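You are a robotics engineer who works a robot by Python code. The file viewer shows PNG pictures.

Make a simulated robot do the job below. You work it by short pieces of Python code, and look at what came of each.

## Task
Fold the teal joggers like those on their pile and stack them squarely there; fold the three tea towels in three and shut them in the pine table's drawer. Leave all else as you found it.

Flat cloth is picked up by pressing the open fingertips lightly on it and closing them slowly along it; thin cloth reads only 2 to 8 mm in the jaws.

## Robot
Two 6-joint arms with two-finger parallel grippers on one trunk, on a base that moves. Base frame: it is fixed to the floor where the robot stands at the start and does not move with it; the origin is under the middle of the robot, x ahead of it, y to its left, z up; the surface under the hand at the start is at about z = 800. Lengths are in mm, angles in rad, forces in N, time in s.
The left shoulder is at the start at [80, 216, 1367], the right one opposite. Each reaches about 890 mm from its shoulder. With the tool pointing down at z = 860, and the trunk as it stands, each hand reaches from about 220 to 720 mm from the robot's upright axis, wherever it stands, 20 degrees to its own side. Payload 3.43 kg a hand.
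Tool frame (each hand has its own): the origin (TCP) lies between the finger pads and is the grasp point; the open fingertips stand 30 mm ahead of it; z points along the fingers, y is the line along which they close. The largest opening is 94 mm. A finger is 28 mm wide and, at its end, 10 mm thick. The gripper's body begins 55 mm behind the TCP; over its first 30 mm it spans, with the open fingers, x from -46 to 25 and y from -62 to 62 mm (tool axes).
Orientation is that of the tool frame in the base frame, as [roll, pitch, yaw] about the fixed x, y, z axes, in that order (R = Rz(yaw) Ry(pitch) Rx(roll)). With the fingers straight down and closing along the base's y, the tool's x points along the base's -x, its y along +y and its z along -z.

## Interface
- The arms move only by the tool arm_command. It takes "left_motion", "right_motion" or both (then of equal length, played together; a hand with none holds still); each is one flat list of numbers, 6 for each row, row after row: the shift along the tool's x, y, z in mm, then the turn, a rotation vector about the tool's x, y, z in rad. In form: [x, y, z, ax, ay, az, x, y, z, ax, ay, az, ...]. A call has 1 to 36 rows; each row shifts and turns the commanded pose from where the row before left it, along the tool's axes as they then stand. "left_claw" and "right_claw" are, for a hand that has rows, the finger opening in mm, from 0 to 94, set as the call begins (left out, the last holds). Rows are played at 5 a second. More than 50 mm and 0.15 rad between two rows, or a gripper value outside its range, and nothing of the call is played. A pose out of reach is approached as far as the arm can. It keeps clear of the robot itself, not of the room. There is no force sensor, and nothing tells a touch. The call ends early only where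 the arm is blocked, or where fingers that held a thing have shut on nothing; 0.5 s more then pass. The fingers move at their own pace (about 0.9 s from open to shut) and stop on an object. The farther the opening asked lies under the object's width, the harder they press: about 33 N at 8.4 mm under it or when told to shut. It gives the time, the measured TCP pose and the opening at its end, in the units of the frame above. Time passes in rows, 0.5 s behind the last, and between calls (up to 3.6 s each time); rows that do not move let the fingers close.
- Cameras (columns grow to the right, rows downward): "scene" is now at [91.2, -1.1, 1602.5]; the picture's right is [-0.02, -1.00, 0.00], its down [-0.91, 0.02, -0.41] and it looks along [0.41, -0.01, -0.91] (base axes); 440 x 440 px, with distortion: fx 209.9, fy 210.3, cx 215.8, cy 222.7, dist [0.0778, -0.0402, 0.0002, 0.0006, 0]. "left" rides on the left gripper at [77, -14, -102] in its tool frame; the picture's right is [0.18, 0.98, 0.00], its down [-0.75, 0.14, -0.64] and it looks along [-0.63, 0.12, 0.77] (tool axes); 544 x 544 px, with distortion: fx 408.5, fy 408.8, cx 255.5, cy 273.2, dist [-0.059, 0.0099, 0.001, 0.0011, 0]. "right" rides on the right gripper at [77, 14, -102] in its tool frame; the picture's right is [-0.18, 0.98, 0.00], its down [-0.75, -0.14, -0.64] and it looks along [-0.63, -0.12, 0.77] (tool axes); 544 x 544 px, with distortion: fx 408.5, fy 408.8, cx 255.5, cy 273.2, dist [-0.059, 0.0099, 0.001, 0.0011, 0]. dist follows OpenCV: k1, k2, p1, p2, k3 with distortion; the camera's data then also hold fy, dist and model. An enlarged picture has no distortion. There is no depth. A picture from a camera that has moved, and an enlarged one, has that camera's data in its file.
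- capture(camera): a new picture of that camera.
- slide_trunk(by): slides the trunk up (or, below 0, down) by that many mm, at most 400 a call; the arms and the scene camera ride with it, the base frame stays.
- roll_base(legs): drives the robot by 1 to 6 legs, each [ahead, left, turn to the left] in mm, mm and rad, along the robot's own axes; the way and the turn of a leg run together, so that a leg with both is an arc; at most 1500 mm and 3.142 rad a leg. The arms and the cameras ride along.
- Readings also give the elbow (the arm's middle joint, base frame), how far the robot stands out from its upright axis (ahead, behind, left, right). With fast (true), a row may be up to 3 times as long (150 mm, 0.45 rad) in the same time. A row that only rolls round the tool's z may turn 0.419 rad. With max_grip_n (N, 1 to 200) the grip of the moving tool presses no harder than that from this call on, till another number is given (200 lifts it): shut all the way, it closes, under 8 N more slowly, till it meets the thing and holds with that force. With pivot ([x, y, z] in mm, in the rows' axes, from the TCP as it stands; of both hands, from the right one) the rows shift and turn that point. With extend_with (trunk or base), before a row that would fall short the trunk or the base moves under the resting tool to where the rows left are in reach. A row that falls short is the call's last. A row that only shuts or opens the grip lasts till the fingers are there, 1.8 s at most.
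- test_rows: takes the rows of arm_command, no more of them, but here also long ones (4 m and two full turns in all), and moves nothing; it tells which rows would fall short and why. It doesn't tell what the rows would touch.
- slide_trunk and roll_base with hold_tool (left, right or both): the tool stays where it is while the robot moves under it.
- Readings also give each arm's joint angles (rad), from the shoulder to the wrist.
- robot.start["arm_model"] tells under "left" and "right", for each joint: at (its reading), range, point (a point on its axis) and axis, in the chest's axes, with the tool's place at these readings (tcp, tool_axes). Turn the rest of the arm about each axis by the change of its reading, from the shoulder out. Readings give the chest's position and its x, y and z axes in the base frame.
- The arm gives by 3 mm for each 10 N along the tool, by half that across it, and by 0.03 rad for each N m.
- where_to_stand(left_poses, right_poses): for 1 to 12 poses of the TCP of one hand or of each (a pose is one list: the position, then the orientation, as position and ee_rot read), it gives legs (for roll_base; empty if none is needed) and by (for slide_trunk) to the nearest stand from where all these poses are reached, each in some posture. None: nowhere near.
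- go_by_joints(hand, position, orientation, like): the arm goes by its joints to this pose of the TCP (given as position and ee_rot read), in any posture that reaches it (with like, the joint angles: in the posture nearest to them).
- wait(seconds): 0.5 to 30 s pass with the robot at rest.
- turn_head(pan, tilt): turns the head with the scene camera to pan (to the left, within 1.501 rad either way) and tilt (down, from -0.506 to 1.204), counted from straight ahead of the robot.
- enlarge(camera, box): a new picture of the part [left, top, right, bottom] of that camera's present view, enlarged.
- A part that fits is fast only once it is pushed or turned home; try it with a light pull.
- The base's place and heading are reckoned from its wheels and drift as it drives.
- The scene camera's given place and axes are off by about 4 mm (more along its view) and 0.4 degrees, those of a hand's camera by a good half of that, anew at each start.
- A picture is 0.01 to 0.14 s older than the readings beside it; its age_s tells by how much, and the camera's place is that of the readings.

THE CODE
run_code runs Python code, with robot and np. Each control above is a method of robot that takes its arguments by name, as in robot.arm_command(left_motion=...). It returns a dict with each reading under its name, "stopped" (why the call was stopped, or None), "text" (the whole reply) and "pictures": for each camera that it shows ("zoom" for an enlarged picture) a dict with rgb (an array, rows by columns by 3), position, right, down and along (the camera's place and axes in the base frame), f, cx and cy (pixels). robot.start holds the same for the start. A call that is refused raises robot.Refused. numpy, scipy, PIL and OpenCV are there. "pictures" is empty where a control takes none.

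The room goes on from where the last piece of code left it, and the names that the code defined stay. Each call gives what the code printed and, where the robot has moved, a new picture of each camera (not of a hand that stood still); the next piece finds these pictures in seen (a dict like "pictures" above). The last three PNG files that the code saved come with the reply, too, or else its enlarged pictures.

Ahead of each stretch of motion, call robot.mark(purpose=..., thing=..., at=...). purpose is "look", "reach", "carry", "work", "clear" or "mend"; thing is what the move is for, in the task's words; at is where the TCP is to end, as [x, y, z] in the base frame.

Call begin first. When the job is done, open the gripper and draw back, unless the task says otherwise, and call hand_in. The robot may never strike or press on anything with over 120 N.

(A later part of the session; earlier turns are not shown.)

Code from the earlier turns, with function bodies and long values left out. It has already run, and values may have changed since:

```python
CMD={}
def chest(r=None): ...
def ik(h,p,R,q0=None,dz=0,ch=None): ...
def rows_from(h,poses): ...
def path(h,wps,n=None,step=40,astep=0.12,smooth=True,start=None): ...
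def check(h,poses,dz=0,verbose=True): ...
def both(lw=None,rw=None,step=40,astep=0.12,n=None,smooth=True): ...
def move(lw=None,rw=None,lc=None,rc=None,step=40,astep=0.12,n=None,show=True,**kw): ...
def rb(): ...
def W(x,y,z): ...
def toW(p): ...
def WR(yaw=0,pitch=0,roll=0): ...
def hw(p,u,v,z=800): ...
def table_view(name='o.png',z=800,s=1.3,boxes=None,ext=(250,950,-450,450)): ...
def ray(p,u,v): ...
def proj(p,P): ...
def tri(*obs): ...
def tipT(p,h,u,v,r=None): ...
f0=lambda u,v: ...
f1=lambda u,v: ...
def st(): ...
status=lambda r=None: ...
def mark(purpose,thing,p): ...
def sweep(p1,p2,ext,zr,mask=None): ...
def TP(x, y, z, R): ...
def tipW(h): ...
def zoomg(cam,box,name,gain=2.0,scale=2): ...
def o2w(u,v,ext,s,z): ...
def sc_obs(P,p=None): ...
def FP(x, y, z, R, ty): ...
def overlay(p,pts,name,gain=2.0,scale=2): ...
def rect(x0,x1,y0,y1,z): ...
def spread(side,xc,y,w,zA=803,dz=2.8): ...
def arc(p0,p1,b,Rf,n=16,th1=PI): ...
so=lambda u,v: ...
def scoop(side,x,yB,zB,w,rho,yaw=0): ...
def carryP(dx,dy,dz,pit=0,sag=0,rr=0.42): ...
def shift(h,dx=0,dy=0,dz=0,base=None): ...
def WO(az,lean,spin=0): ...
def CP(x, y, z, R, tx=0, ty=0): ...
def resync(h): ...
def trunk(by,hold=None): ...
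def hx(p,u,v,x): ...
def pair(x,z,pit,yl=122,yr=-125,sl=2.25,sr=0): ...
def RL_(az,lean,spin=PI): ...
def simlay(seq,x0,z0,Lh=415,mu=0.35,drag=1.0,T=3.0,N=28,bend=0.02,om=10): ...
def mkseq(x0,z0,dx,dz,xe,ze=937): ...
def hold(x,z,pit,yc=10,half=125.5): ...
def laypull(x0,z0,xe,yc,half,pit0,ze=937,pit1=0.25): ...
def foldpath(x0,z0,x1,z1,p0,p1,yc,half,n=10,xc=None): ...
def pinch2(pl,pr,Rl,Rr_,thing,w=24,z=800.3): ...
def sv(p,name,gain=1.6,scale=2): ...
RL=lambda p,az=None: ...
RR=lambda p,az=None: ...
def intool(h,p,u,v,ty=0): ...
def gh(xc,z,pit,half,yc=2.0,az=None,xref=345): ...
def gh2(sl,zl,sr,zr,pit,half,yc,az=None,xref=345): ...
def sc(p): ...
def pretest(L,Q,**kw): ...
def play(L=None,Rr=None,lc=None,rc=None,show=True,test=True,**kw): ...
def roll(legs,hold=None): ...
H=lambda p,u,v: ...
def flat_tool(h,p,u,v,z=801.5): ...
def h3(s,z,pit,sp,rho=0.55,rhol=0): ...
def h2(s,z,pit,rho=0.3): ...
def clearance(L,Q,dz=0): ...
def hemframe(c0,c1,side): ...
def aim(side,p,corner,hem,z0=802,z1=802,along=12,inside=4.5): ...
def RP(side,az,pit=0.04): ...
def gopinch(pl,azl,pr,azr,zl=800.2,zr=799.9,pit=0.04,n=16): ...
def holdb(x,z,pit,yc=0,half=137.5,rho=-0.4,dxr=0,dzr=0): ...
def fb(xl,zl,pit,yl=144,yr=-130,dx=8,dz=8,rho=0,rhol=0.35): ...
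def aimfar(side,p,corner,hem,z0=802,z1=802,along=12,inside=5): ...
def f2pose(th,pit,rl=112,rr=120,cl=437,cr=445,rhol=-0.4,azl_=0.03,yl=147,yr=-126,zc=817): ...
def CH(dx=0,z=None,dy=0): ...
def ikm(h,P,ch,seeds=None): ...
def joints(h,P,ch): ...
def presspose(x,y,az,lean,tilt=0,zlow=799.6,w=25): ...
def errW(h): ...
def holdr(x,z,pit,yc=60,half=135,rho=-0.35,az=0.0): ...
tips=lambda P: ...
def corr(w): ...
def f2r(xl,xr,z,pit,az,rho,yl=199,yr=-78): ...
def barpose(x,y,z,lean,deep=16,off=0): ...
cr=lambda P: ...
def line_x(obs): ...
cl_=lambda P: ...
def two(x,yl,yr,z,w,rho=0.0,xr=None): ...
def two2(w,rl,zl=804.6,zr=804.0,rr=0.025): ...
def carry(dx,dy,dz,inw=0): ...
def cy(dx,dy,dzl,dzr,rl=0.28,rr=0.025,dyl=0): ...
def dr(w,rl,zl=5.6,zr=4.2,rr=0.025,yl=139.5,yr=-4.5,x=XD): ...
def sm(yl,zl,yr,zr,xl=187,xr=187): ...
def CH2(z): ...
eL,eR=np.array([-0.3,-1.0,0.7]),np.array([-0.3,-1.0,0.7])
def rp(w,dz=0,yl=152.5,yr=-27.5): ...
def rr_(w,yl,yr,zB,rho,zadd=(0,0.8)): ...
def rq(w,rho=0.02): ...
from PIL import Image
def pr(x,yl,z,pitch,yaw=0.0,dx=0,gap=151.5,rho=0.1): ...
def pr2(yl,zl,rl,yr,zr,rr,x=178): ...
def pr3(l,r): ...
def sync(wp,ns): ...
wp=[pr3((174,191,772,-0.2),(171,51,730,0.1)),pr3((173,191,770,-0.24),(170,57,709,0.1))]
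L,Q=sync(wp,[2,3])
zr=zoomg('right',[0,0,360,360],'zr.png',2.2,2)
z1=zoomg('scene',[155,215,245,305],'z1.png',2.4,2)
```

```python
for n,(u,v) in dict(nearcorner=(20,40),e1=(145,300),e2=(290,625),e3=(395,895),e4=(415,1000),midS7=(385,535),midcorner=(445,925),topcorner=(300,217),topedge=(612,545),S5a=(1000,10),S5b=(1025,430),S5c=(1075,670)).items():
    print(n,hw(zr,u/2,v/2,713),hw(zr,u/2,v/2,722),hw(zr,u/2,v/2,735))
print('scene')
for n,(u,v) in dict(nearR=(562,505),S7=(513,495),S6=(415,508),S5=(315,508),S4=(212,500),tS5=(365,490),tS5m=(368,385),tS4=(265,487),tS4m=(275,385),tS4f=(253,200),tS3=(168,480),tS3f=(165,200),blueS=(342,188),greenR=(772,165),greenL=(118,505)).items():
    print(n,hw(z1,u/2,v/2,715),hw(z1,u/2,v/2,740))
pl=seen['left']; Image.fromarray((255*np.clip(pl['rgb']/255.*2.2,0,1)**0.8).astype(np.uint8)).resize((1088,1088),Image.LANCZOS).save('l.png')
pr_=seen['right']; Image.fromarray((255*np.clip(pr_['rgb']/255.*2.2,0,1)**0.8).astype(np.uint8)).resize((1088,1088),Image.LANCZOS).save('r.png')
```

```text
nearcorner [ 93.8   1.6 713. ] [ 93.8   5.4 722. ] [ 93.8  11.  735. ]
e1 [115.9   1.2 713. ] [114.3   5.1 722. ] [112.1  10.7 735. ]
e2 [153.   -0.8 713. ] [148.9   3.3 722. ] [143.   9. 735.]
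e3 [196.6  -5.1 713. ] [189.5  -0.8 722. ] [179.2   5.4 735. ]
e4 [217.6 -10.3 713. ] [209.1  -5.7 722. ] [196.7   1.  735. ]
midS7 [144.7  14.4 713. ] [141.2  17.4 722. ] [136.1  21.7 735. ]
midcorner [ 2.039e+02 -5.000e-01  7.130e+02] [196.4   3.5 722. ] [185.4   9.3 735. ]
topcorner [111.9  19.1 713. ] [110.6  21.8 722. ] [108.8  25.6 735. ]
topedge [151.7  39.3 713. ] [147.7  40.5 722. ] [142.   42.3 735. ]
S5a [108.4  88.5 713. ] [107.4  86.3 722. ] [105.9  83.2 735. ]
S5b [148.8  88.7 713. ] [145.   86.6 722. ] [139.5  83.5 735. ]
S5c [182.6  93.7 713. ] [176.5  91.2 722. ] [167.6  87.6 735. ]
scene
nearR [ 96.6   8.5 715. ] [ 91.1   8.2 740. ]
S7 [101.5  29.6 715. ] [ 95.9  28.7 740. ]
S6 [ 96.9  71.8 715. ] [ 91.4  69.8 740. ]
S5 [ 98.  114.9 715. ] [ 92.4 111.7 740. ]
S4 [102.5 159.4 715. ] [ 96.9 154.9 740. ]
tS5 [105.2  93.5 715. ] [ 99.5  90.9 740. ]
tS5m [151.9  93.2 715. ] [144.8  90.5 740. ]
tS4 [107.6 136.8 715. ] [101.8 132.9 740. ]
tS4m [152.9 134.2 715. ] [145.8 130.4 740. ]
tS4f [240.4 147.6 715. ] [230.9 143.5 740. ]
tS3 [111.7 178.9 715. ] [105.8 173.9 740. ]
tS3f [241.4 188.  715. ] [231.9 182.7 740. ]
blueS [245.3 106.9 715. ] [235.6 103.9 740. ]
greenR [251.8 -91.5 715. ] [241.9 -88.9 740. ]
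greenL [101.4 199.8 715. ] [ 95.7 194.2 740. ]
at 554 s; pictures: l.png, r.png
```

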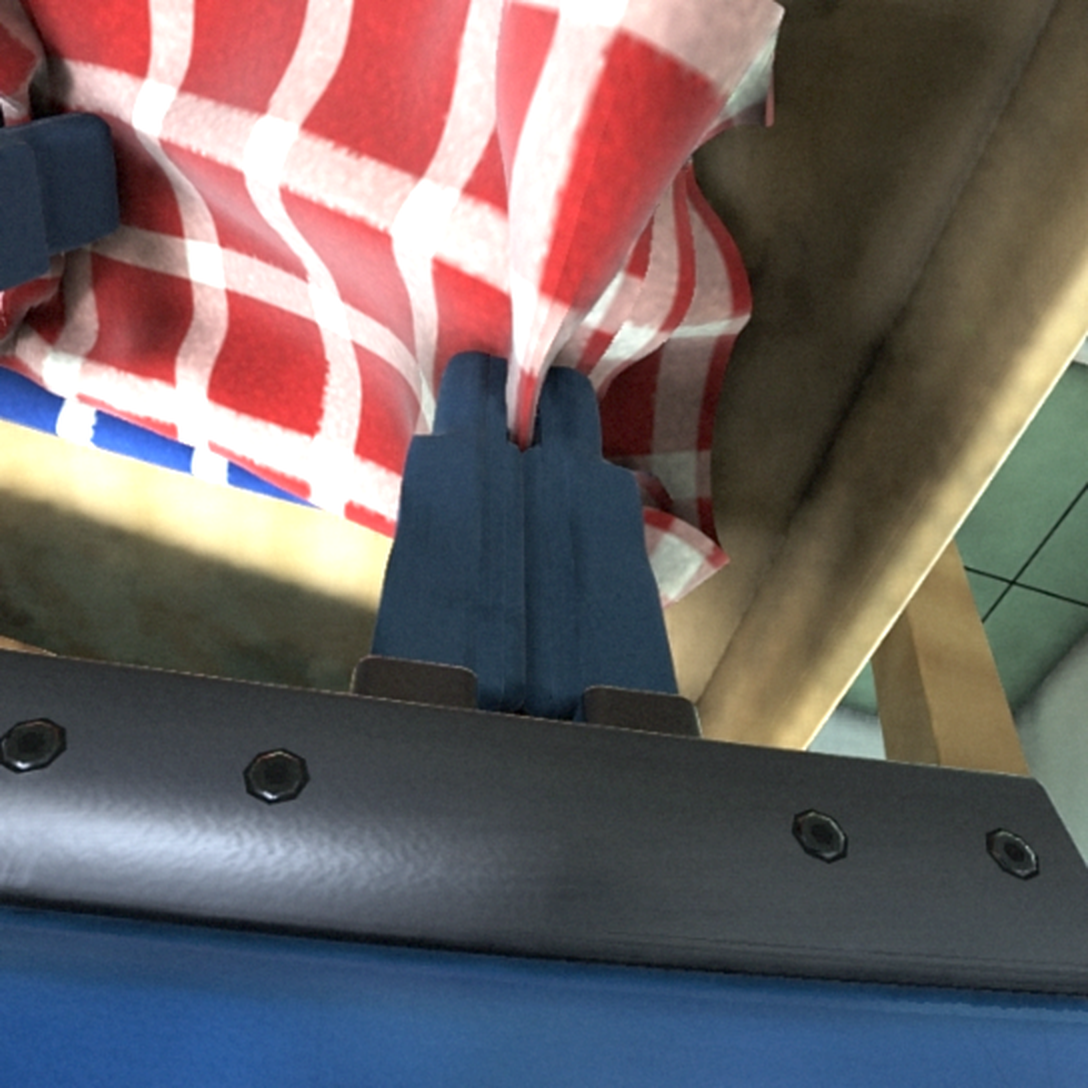

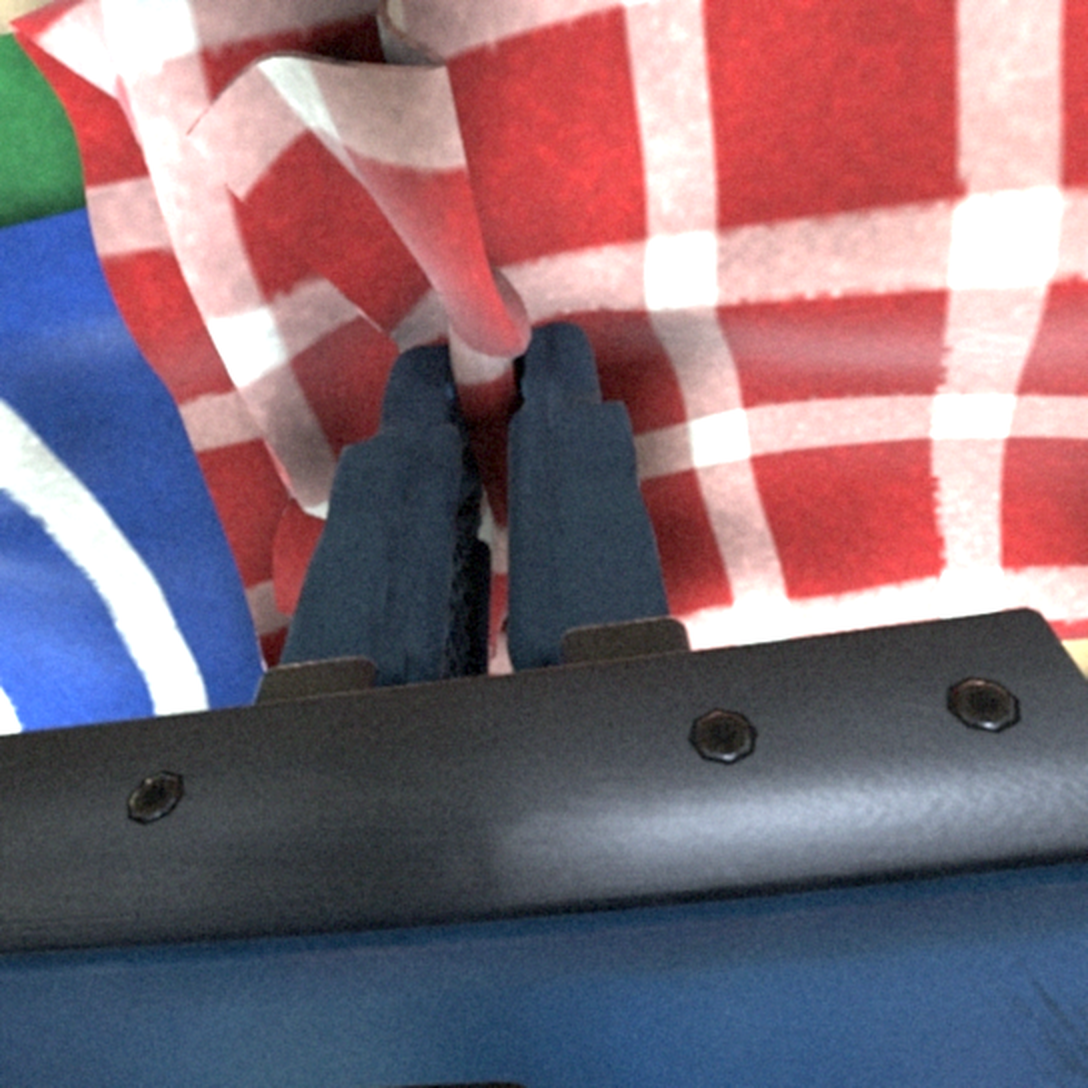

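```python
wp=[pr3((173,191,770,-0.24),(170,57,706.8,0.1)),pr3((173,183,770,-0.24),(170,49,706.8,0.1)),pr3((174,140,770,-0.24),(171,6,706.8,0.1)),pr3((174,136,770,-0.24),(171,2,706.8,0.1))]
L,Q=sync(wp,[1,1,4,1])
print(len(L),pretest(L,Q),clearance(L,Q))
mark('work','tea towels',Q[-1][0])
r=play(L,Q)
zr=zoomg('right',[0,0,360,360],'zr.png',2.2,2)
zl=zoomg('left',[150,0,510,360],'zl.png',2.2,2)
z1=zoomg('scene',[160,205,270,315],'z1.png',2.2,2)
print(tipW('left'),tipW('right'))
```

```text
7 every row is in reach [150. 150. 150. 150. 150. 150. 150.]
t 555.5 
left W [173.9 142.8 800.3] w 3.8 err [-0.4 -1.3  1.9] rot err [0.001 0.002 0.003] q [-0.08 -0.2   0.    1.88  0.24 -1.65  0.12]
right W [ 1.716e+02 -2.000e-01  7.397e+02] w 11.3 err [ 0.3 -0.2  3.7] rot err [0.    0.003 0.   ] q [-0.61 -0.02  0.    1.52  0.09 -1.45  0.59]
[173.9 135.7 771.2] [171.5   2.8 709.8]
at 555 s; pictures: scene, right, left, zr.png, zl.png, z1.png
```

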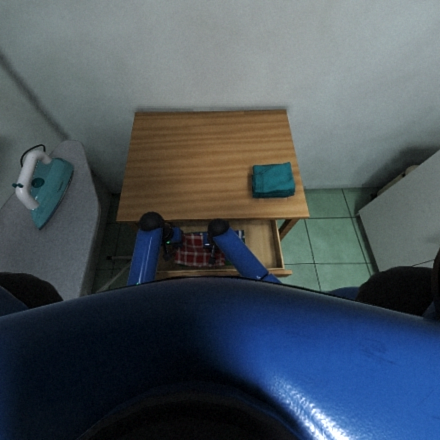

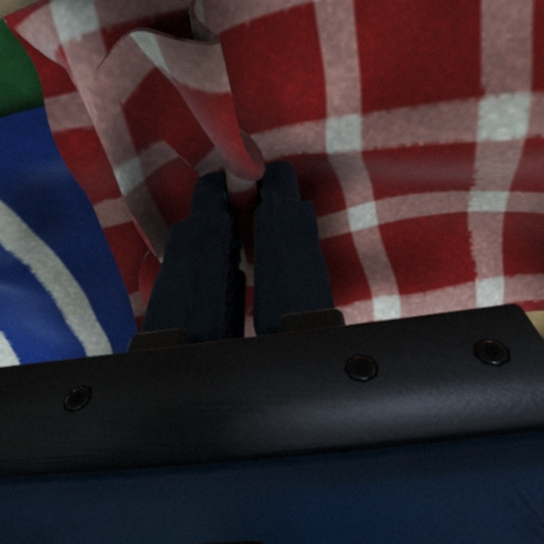

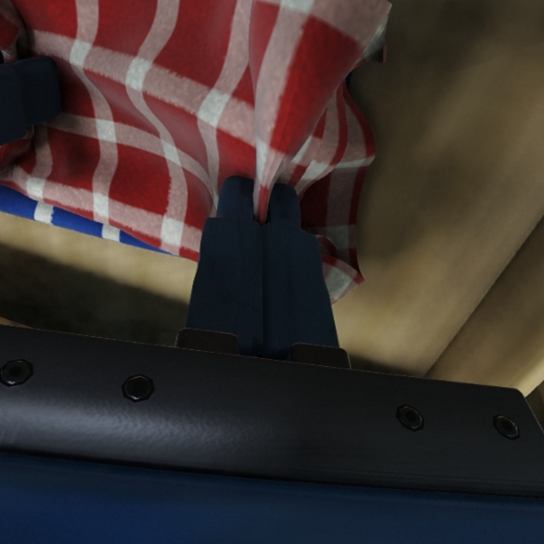

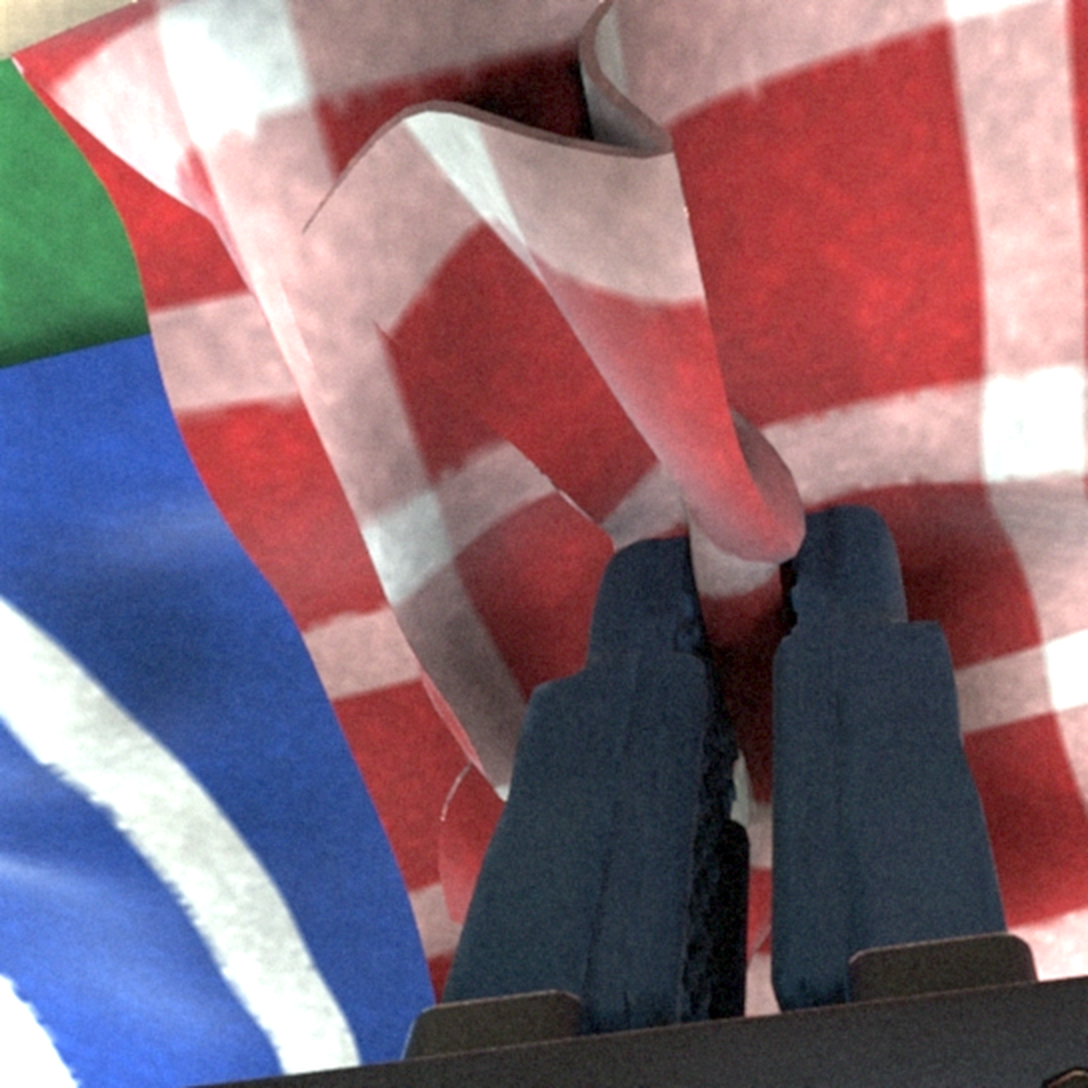

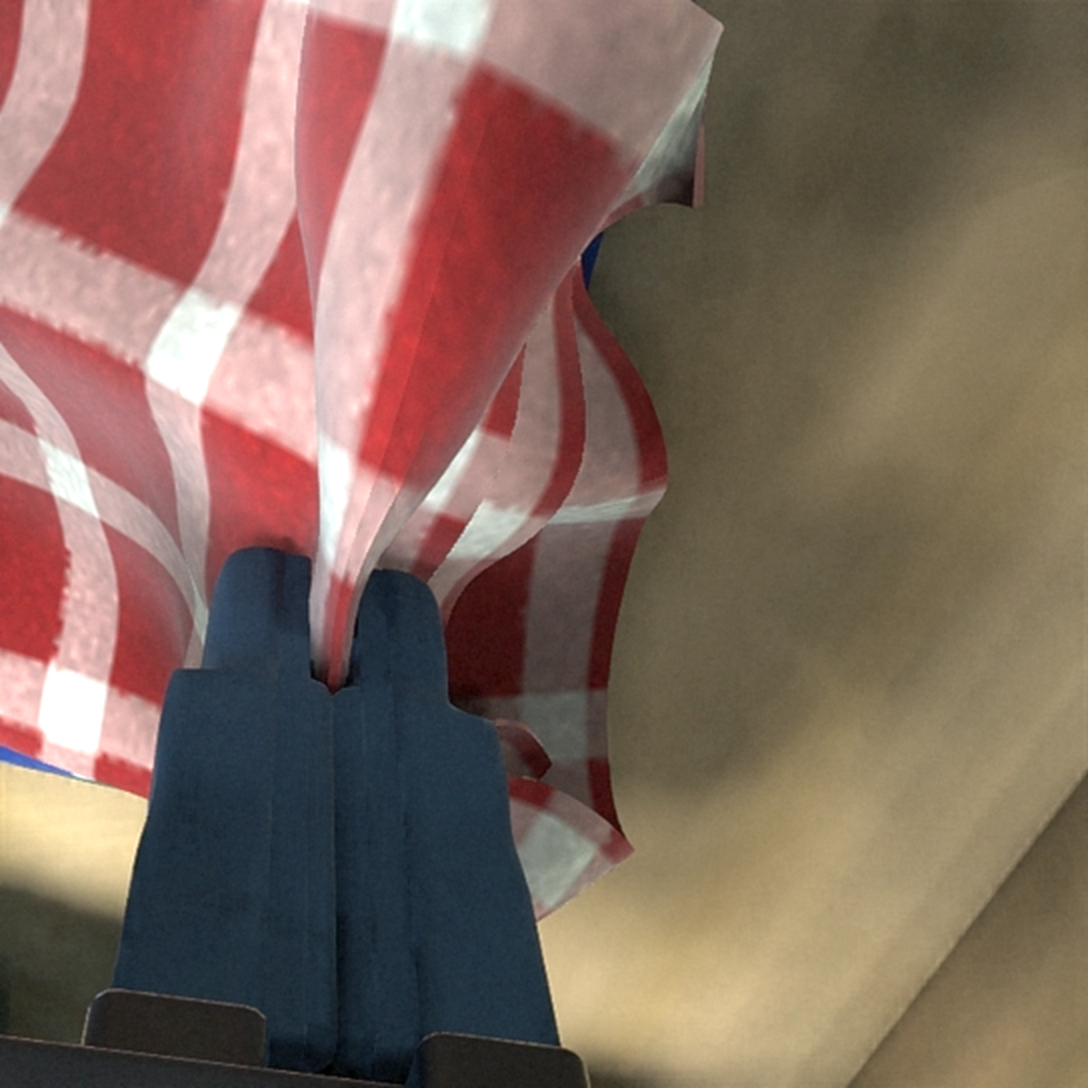

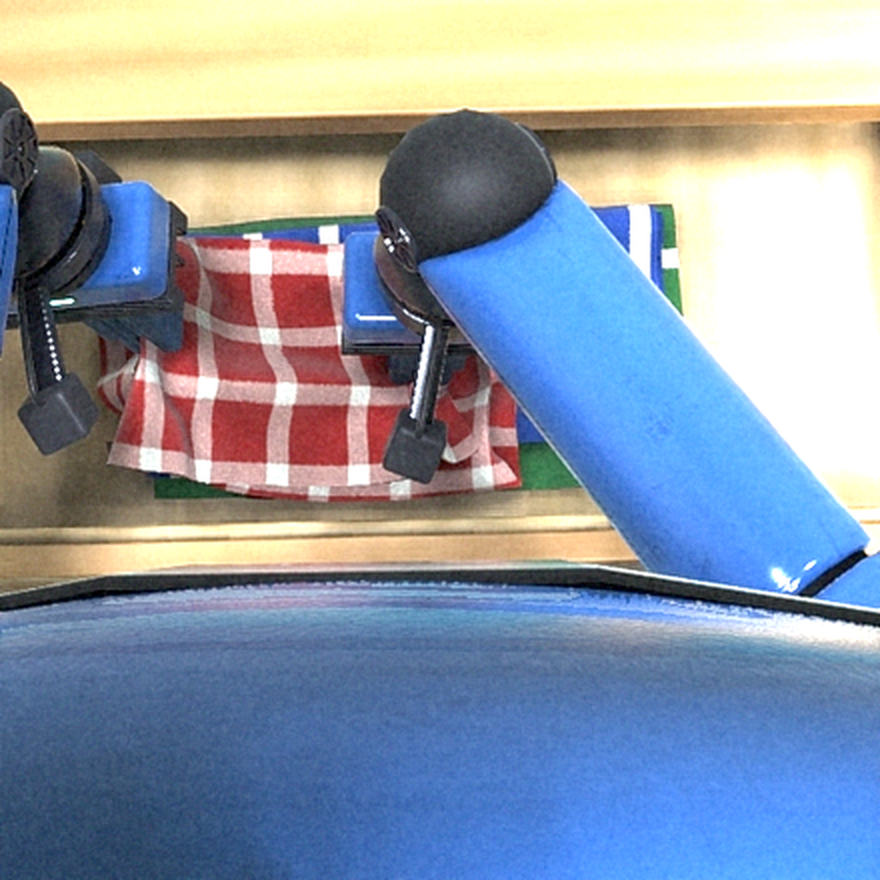

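```python
st()
wp=[pr3((174,144,757,-0.18),(171,2,706.8,0.1)),pr3((173,142,745,-0.15),(171,-3,706.8,0.1)),pr3((172,126,724,-0.15),(171,-20,706.8,0.1)),pr3((172,124,712,-0.15),(171,-24,706.8,0.1))]
L,Q=sync(wp,[1,1,3,2])
print(len(L),pretest(L,Q),clearance(L,Q))
assert clearance(L,Q).min()>=149
mark('carry','red tea towel',L[-1][0])
r=play(L,Q)
zl=zoomg('left',[150,0,510,360],'zl.png',2.2,2)
z1=zoomg('scene',[160,205,270,315],'z1.png',2.2,2)
print(tipW('left'),tipW('right'))
```

```text
t 555.5 
left W [173.9 142.8 800.3] w 3.8 err [-0.4 -1.3  1.9] rot err [0.001 0.002 0.003] q [-0.08 -0.2   0.    1.88  0.24 -1.65  0.12]
right W [ 1.716e+02 -2.000e-01  7.397e+02] w 11.3 err [ 0.3 -0.2  3.7] rot err [0.    0.003 0.   ] q [-0.61 -0.02  0.    1.52  0.09 -1.45  0.59]
7 every row is in reach [155. 156. 155. 155. 154. 155. 156.]
t 557.3 
left W [171.3 128.1 743.7] w 3.8 err [-1.  -1.4  2.7] rot err [-0.003  0.003  0.003] q [-0.2  -0.18  0.    1.69  0.15 -1.48  0.19]
right W [171.6 -26.  739.8] w 11.3 err [0.3 0.  3.8] rot err [ 0.003 -0.001  0.   ] q [-0.54 -0.06  0.    1.57  0.09 -1.45  0.53]
[171.3 123.5 714.1] [171.6 -22.9 710. ]
at 557 s; pictures: scene, right, left, zl.png, z1.png
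```

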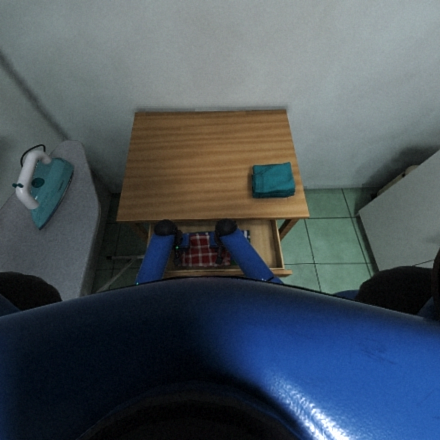

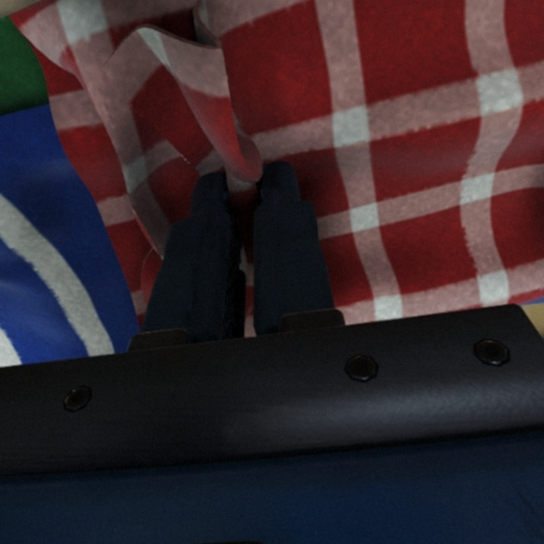

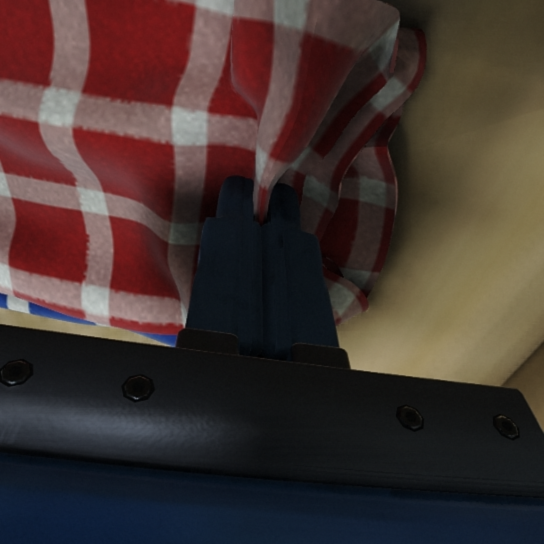

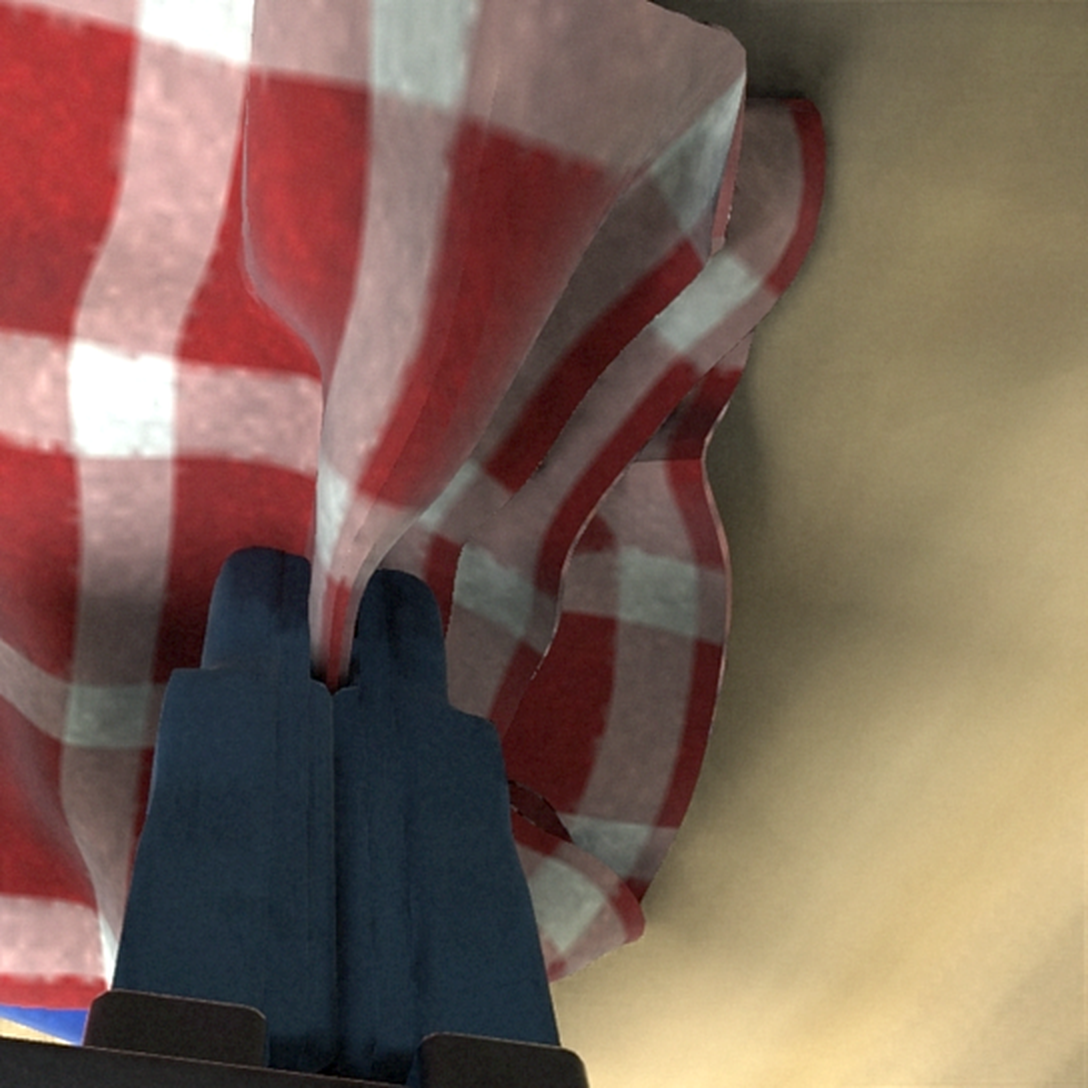

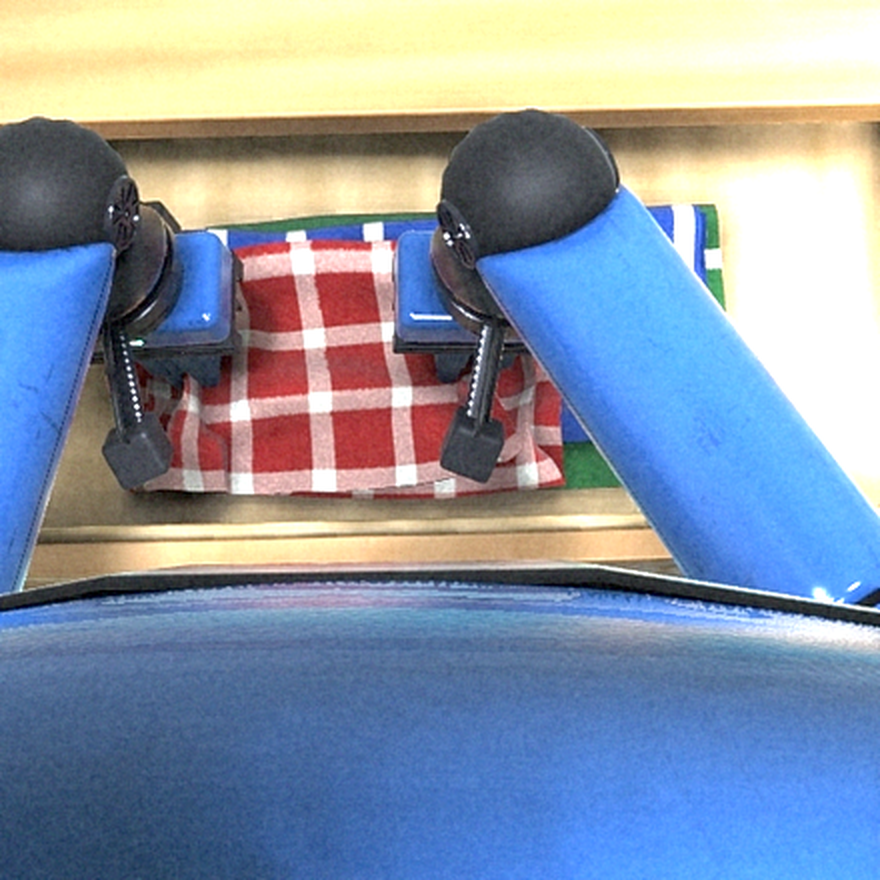

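```python
def lsw(yB,zA,w,rho,x=172):
    zB=zA+(w+11)*np.sin(rho)
    return shift('left',*(-eL),scoop('left',x,yB,zB,w,rho))
mark('work','red tea towel',lsw(125,702,56,0.2)[0])
L=path('left',[lsw(124,703.2,3.8,0.25)],2,smooth=False)
r=play(L,None,max_grip_n=26); 
L=path('left',[lsw(124,702,20,0.24)],2,smooth=False)
r=play([CMD['left']]+L[-1:],None,lc=20)
zl=zoomg('left',[150,0,544,394],'zl.png',2.2,2)
print(tipW('left'))
```

```text
t 558.3 
left W [172.2 132.9 740.7] w 3.8 err [-0.1 -2.3  6.2] rot err [-0.006  0.002  0.   ] q [-0.1  -0.19  0.    1.67  0.26 -1.46  0.09]
right W [171.3 -26.3 739.9] w 11.3 err [-0.  -0.4  3.9] rot err [ 0.002 -0.003  0.   ] q [-0.54 -0.06  0.    1.57  0.09 -1.45  0.52]
t 559.8 
left W [172.3 141.  738.9] w 19.4 err [-0.  -1.8  3.7] rot err [-0.     0.002  0.002] q [-0.09 -0.19  0.    1.67  0.24 -1.46  0.07]
right W [171.5 -26.2 739.9] w 11.3 err [ 0.2 -0.2  3.9] rot err [ 0.003 -0.001  0.   ] q [-0.54 -0.06  0.    1.57  0.09 -1.45  0.53]
[172.3 133.9 709.8]
at 560 s; pictures: scene, left, zl.png
```

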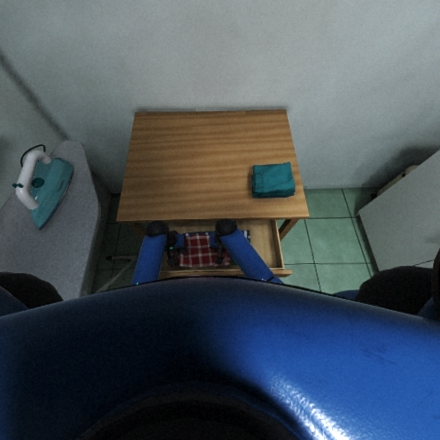

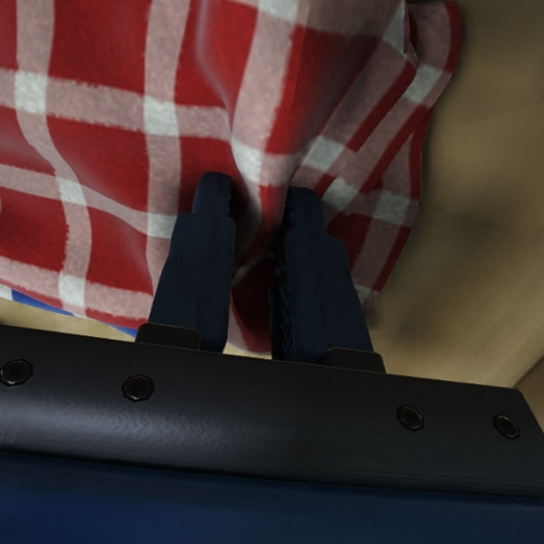

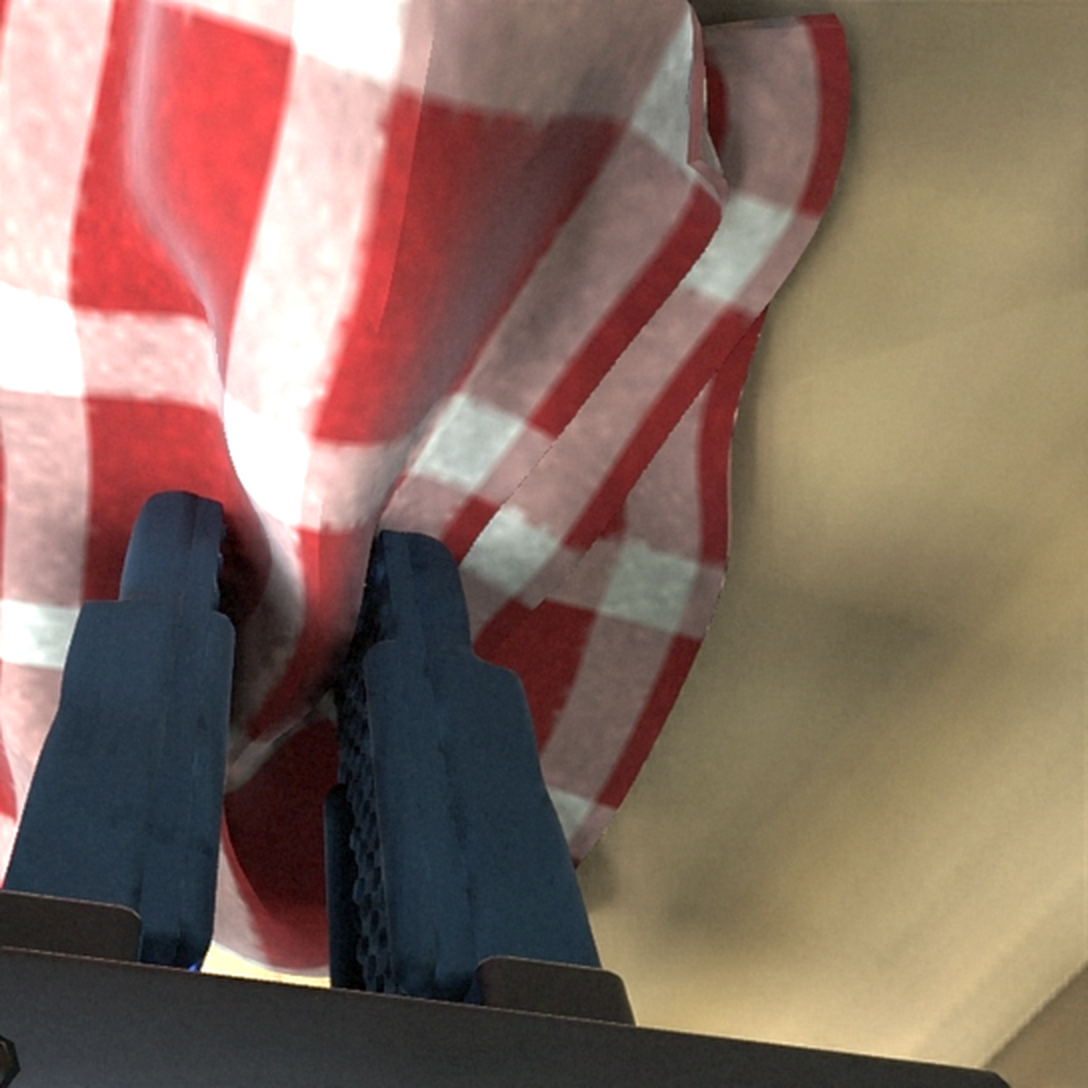

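```python
r=play([CMD['left'],lsw(124,702,36,0.2)],None,lc=36,show=False)
r=play([CMD['left'],lsw(124,702,50,0.17)],None,lc=50)
zl=zoomg('left',[100,0,544,444],'zl.png',2.2,2)
z1=zoomg('scene',[150,205,260,315],'z1.png',2.2,2)
print(tipW('left'))
```

```text
t 562.8 
left W [171.7 153.8 740.2] w 50.0 err [-0.6 -1.9  3.4] rot err [-0.    -0.002  0.   ] q [-0.09 -0.19  0.    1.69  0.17 -1.48  0.09]
right W [171.5 -26.3 739.9] w 11.3 err [ 0.2 -0.3  3.9] rot err [ 0.003 -0.001  0.   ] q [-0.54 -0.06  0.    1.57  0.09 -1.45  0.53]
[171.7 148.7 710.6]
at 563 s; pictures: scene, left, zl.png, z1.png
```

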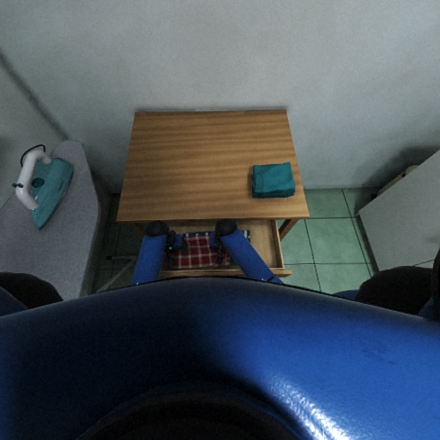

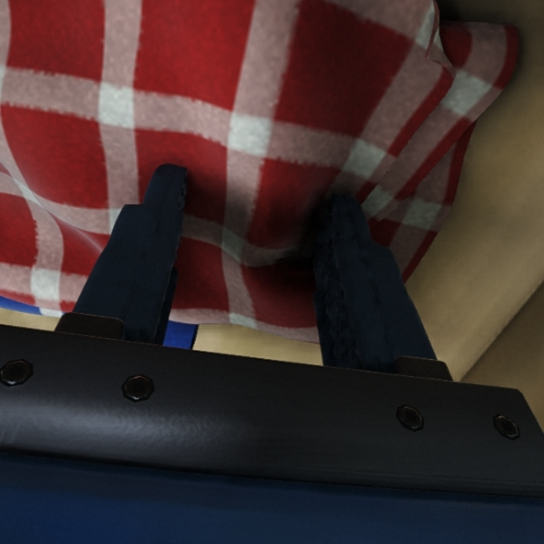

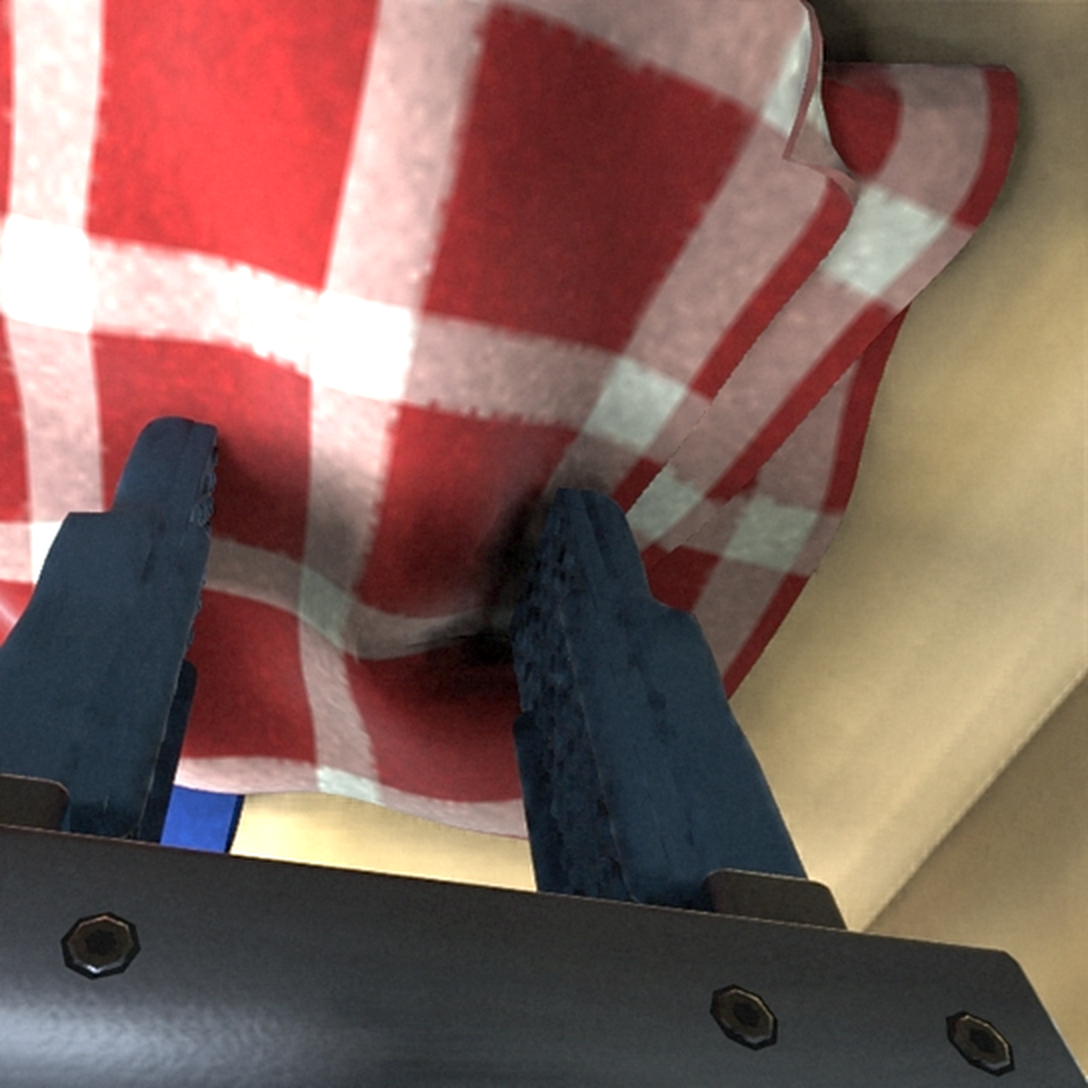

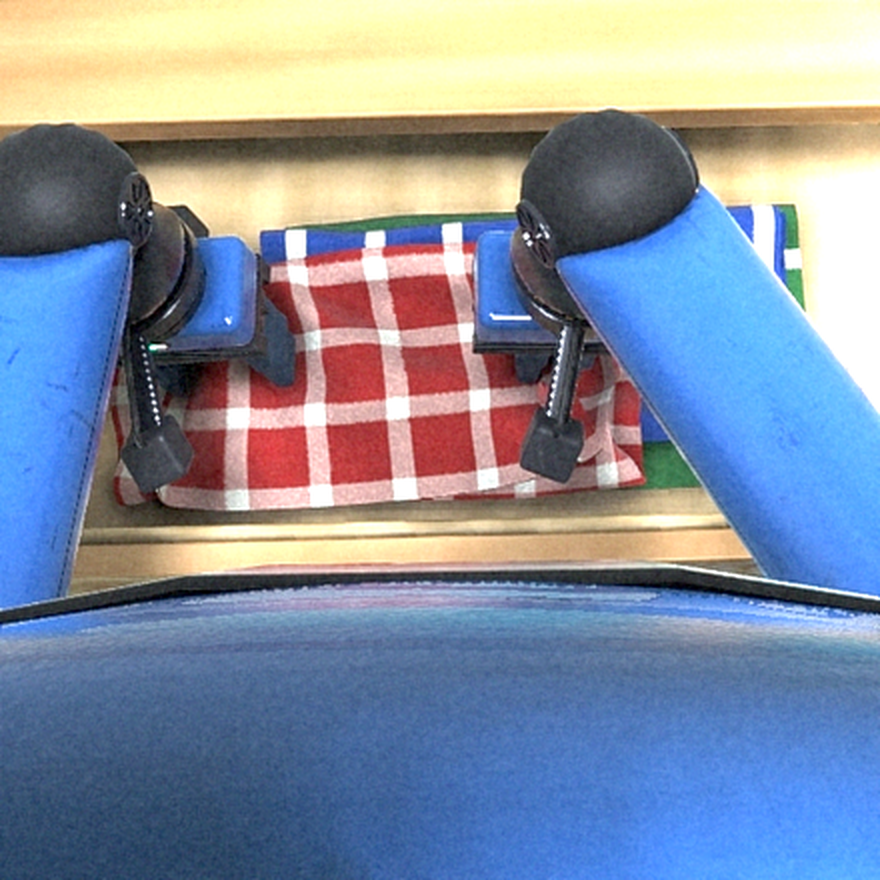

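```python
def rsw(yB,zA,w,rho,x=171):
    zB=zA+(w+11)*np.sin(rho)
    return shift('right',*(-eR),scoop('right',x,yB,zB,w,rho))
mark('work','red tea towel',rsw(-17,707,53,0.03)[0])
r=play(None,[rsw(-17,707,11.3,0.03),rsw(-17,707,27,0.03)],rc=27)
zr=zoomg('right',[0,0,400,400],'zr.png',2.2,2)
print(tipW('right'))
```

```text
t 564.2 
left W [171.7 153.9 740.1] w 49.9 err [-0.6 -1.8  3.3] rot err [-0.    -0.002  0.   ] q [-0.09 -0.19  0.    1.69  0.17 -1.48  0.09]
right W [171. -32. 740.] w 27.2 err [-0.3 -0.6  3. ] rot err [-0.  0.  0.] q [-0.57 -0.05  0.    1.56  0.02 -1.49  0.56]
[171.  -31.1 710. ]
at 564 s; pictures: scene, right, zr.png
```

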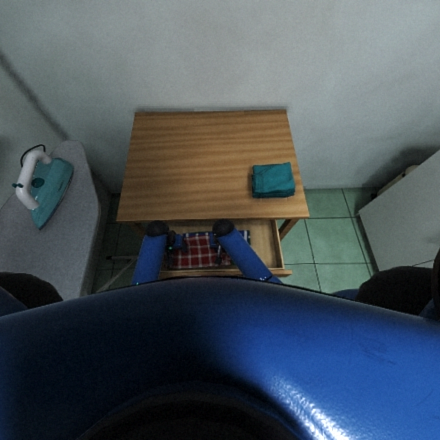

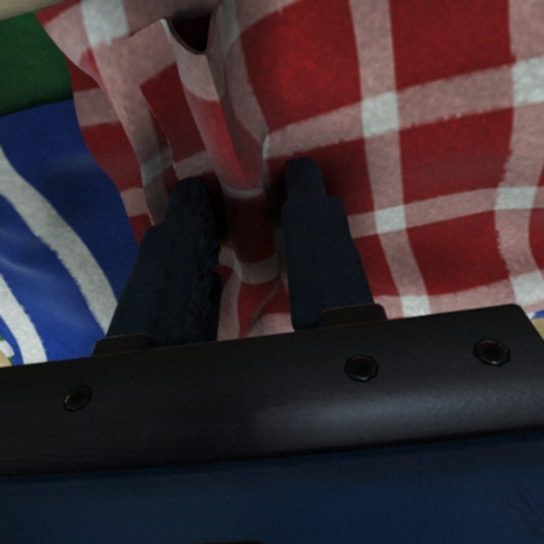

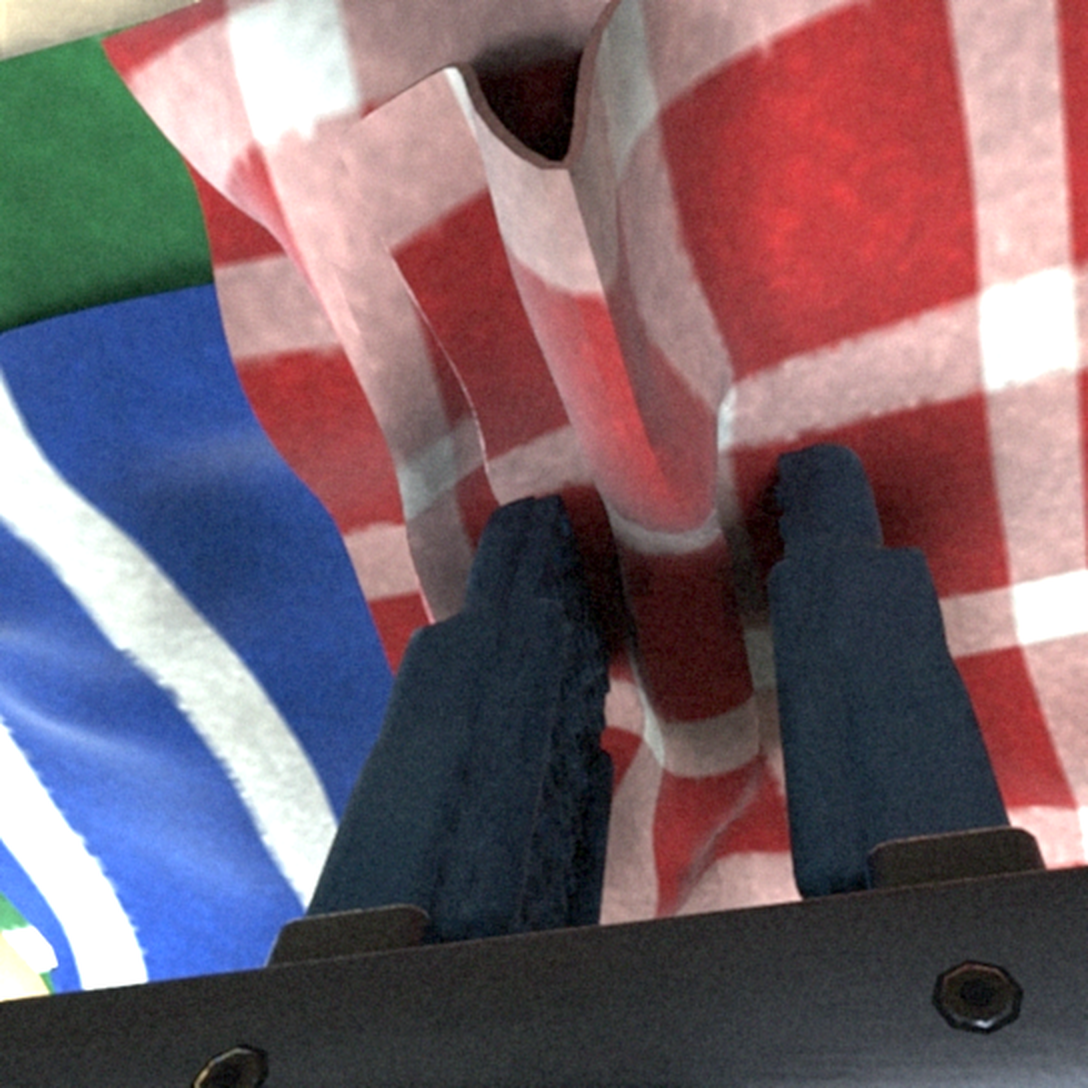

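```python
r=play(None,[CMD['right'],rsw(-17,707.2,41,0.04)],rc=41,show=False)
r=play(None,[CMD['right'],rsw(-17,707.2,54,0.06)],rc=54)
zr=zoomg('right',[0,0,400,400],'zr.png',2.2,2)
z1=zoomg('scene',[150,205,260,315],'z1.png',2.2,2)
print(tipW('right'))
```

```text
t 567.2 
left W [171.6 153.7 740.2] w 50.0 err [-0.7 -2.   3.4] rot err [-0.    -0.002  0.   ] q [-0.09 -0.19  0.    1.69  0.17 -1.48  0.09]
right W [170.4 -46.4 742. ] w 53.6 err [-0.9 -0.7  3.3] rot err [-0.003 -0.002 -0.002] q [-0.52 -0.08  0.    1.6   0.05 -1.48  0.51]
[170.5 -44.7 712. ]
at 567 s; pictures: scene, right, zr.png, z1.png
```

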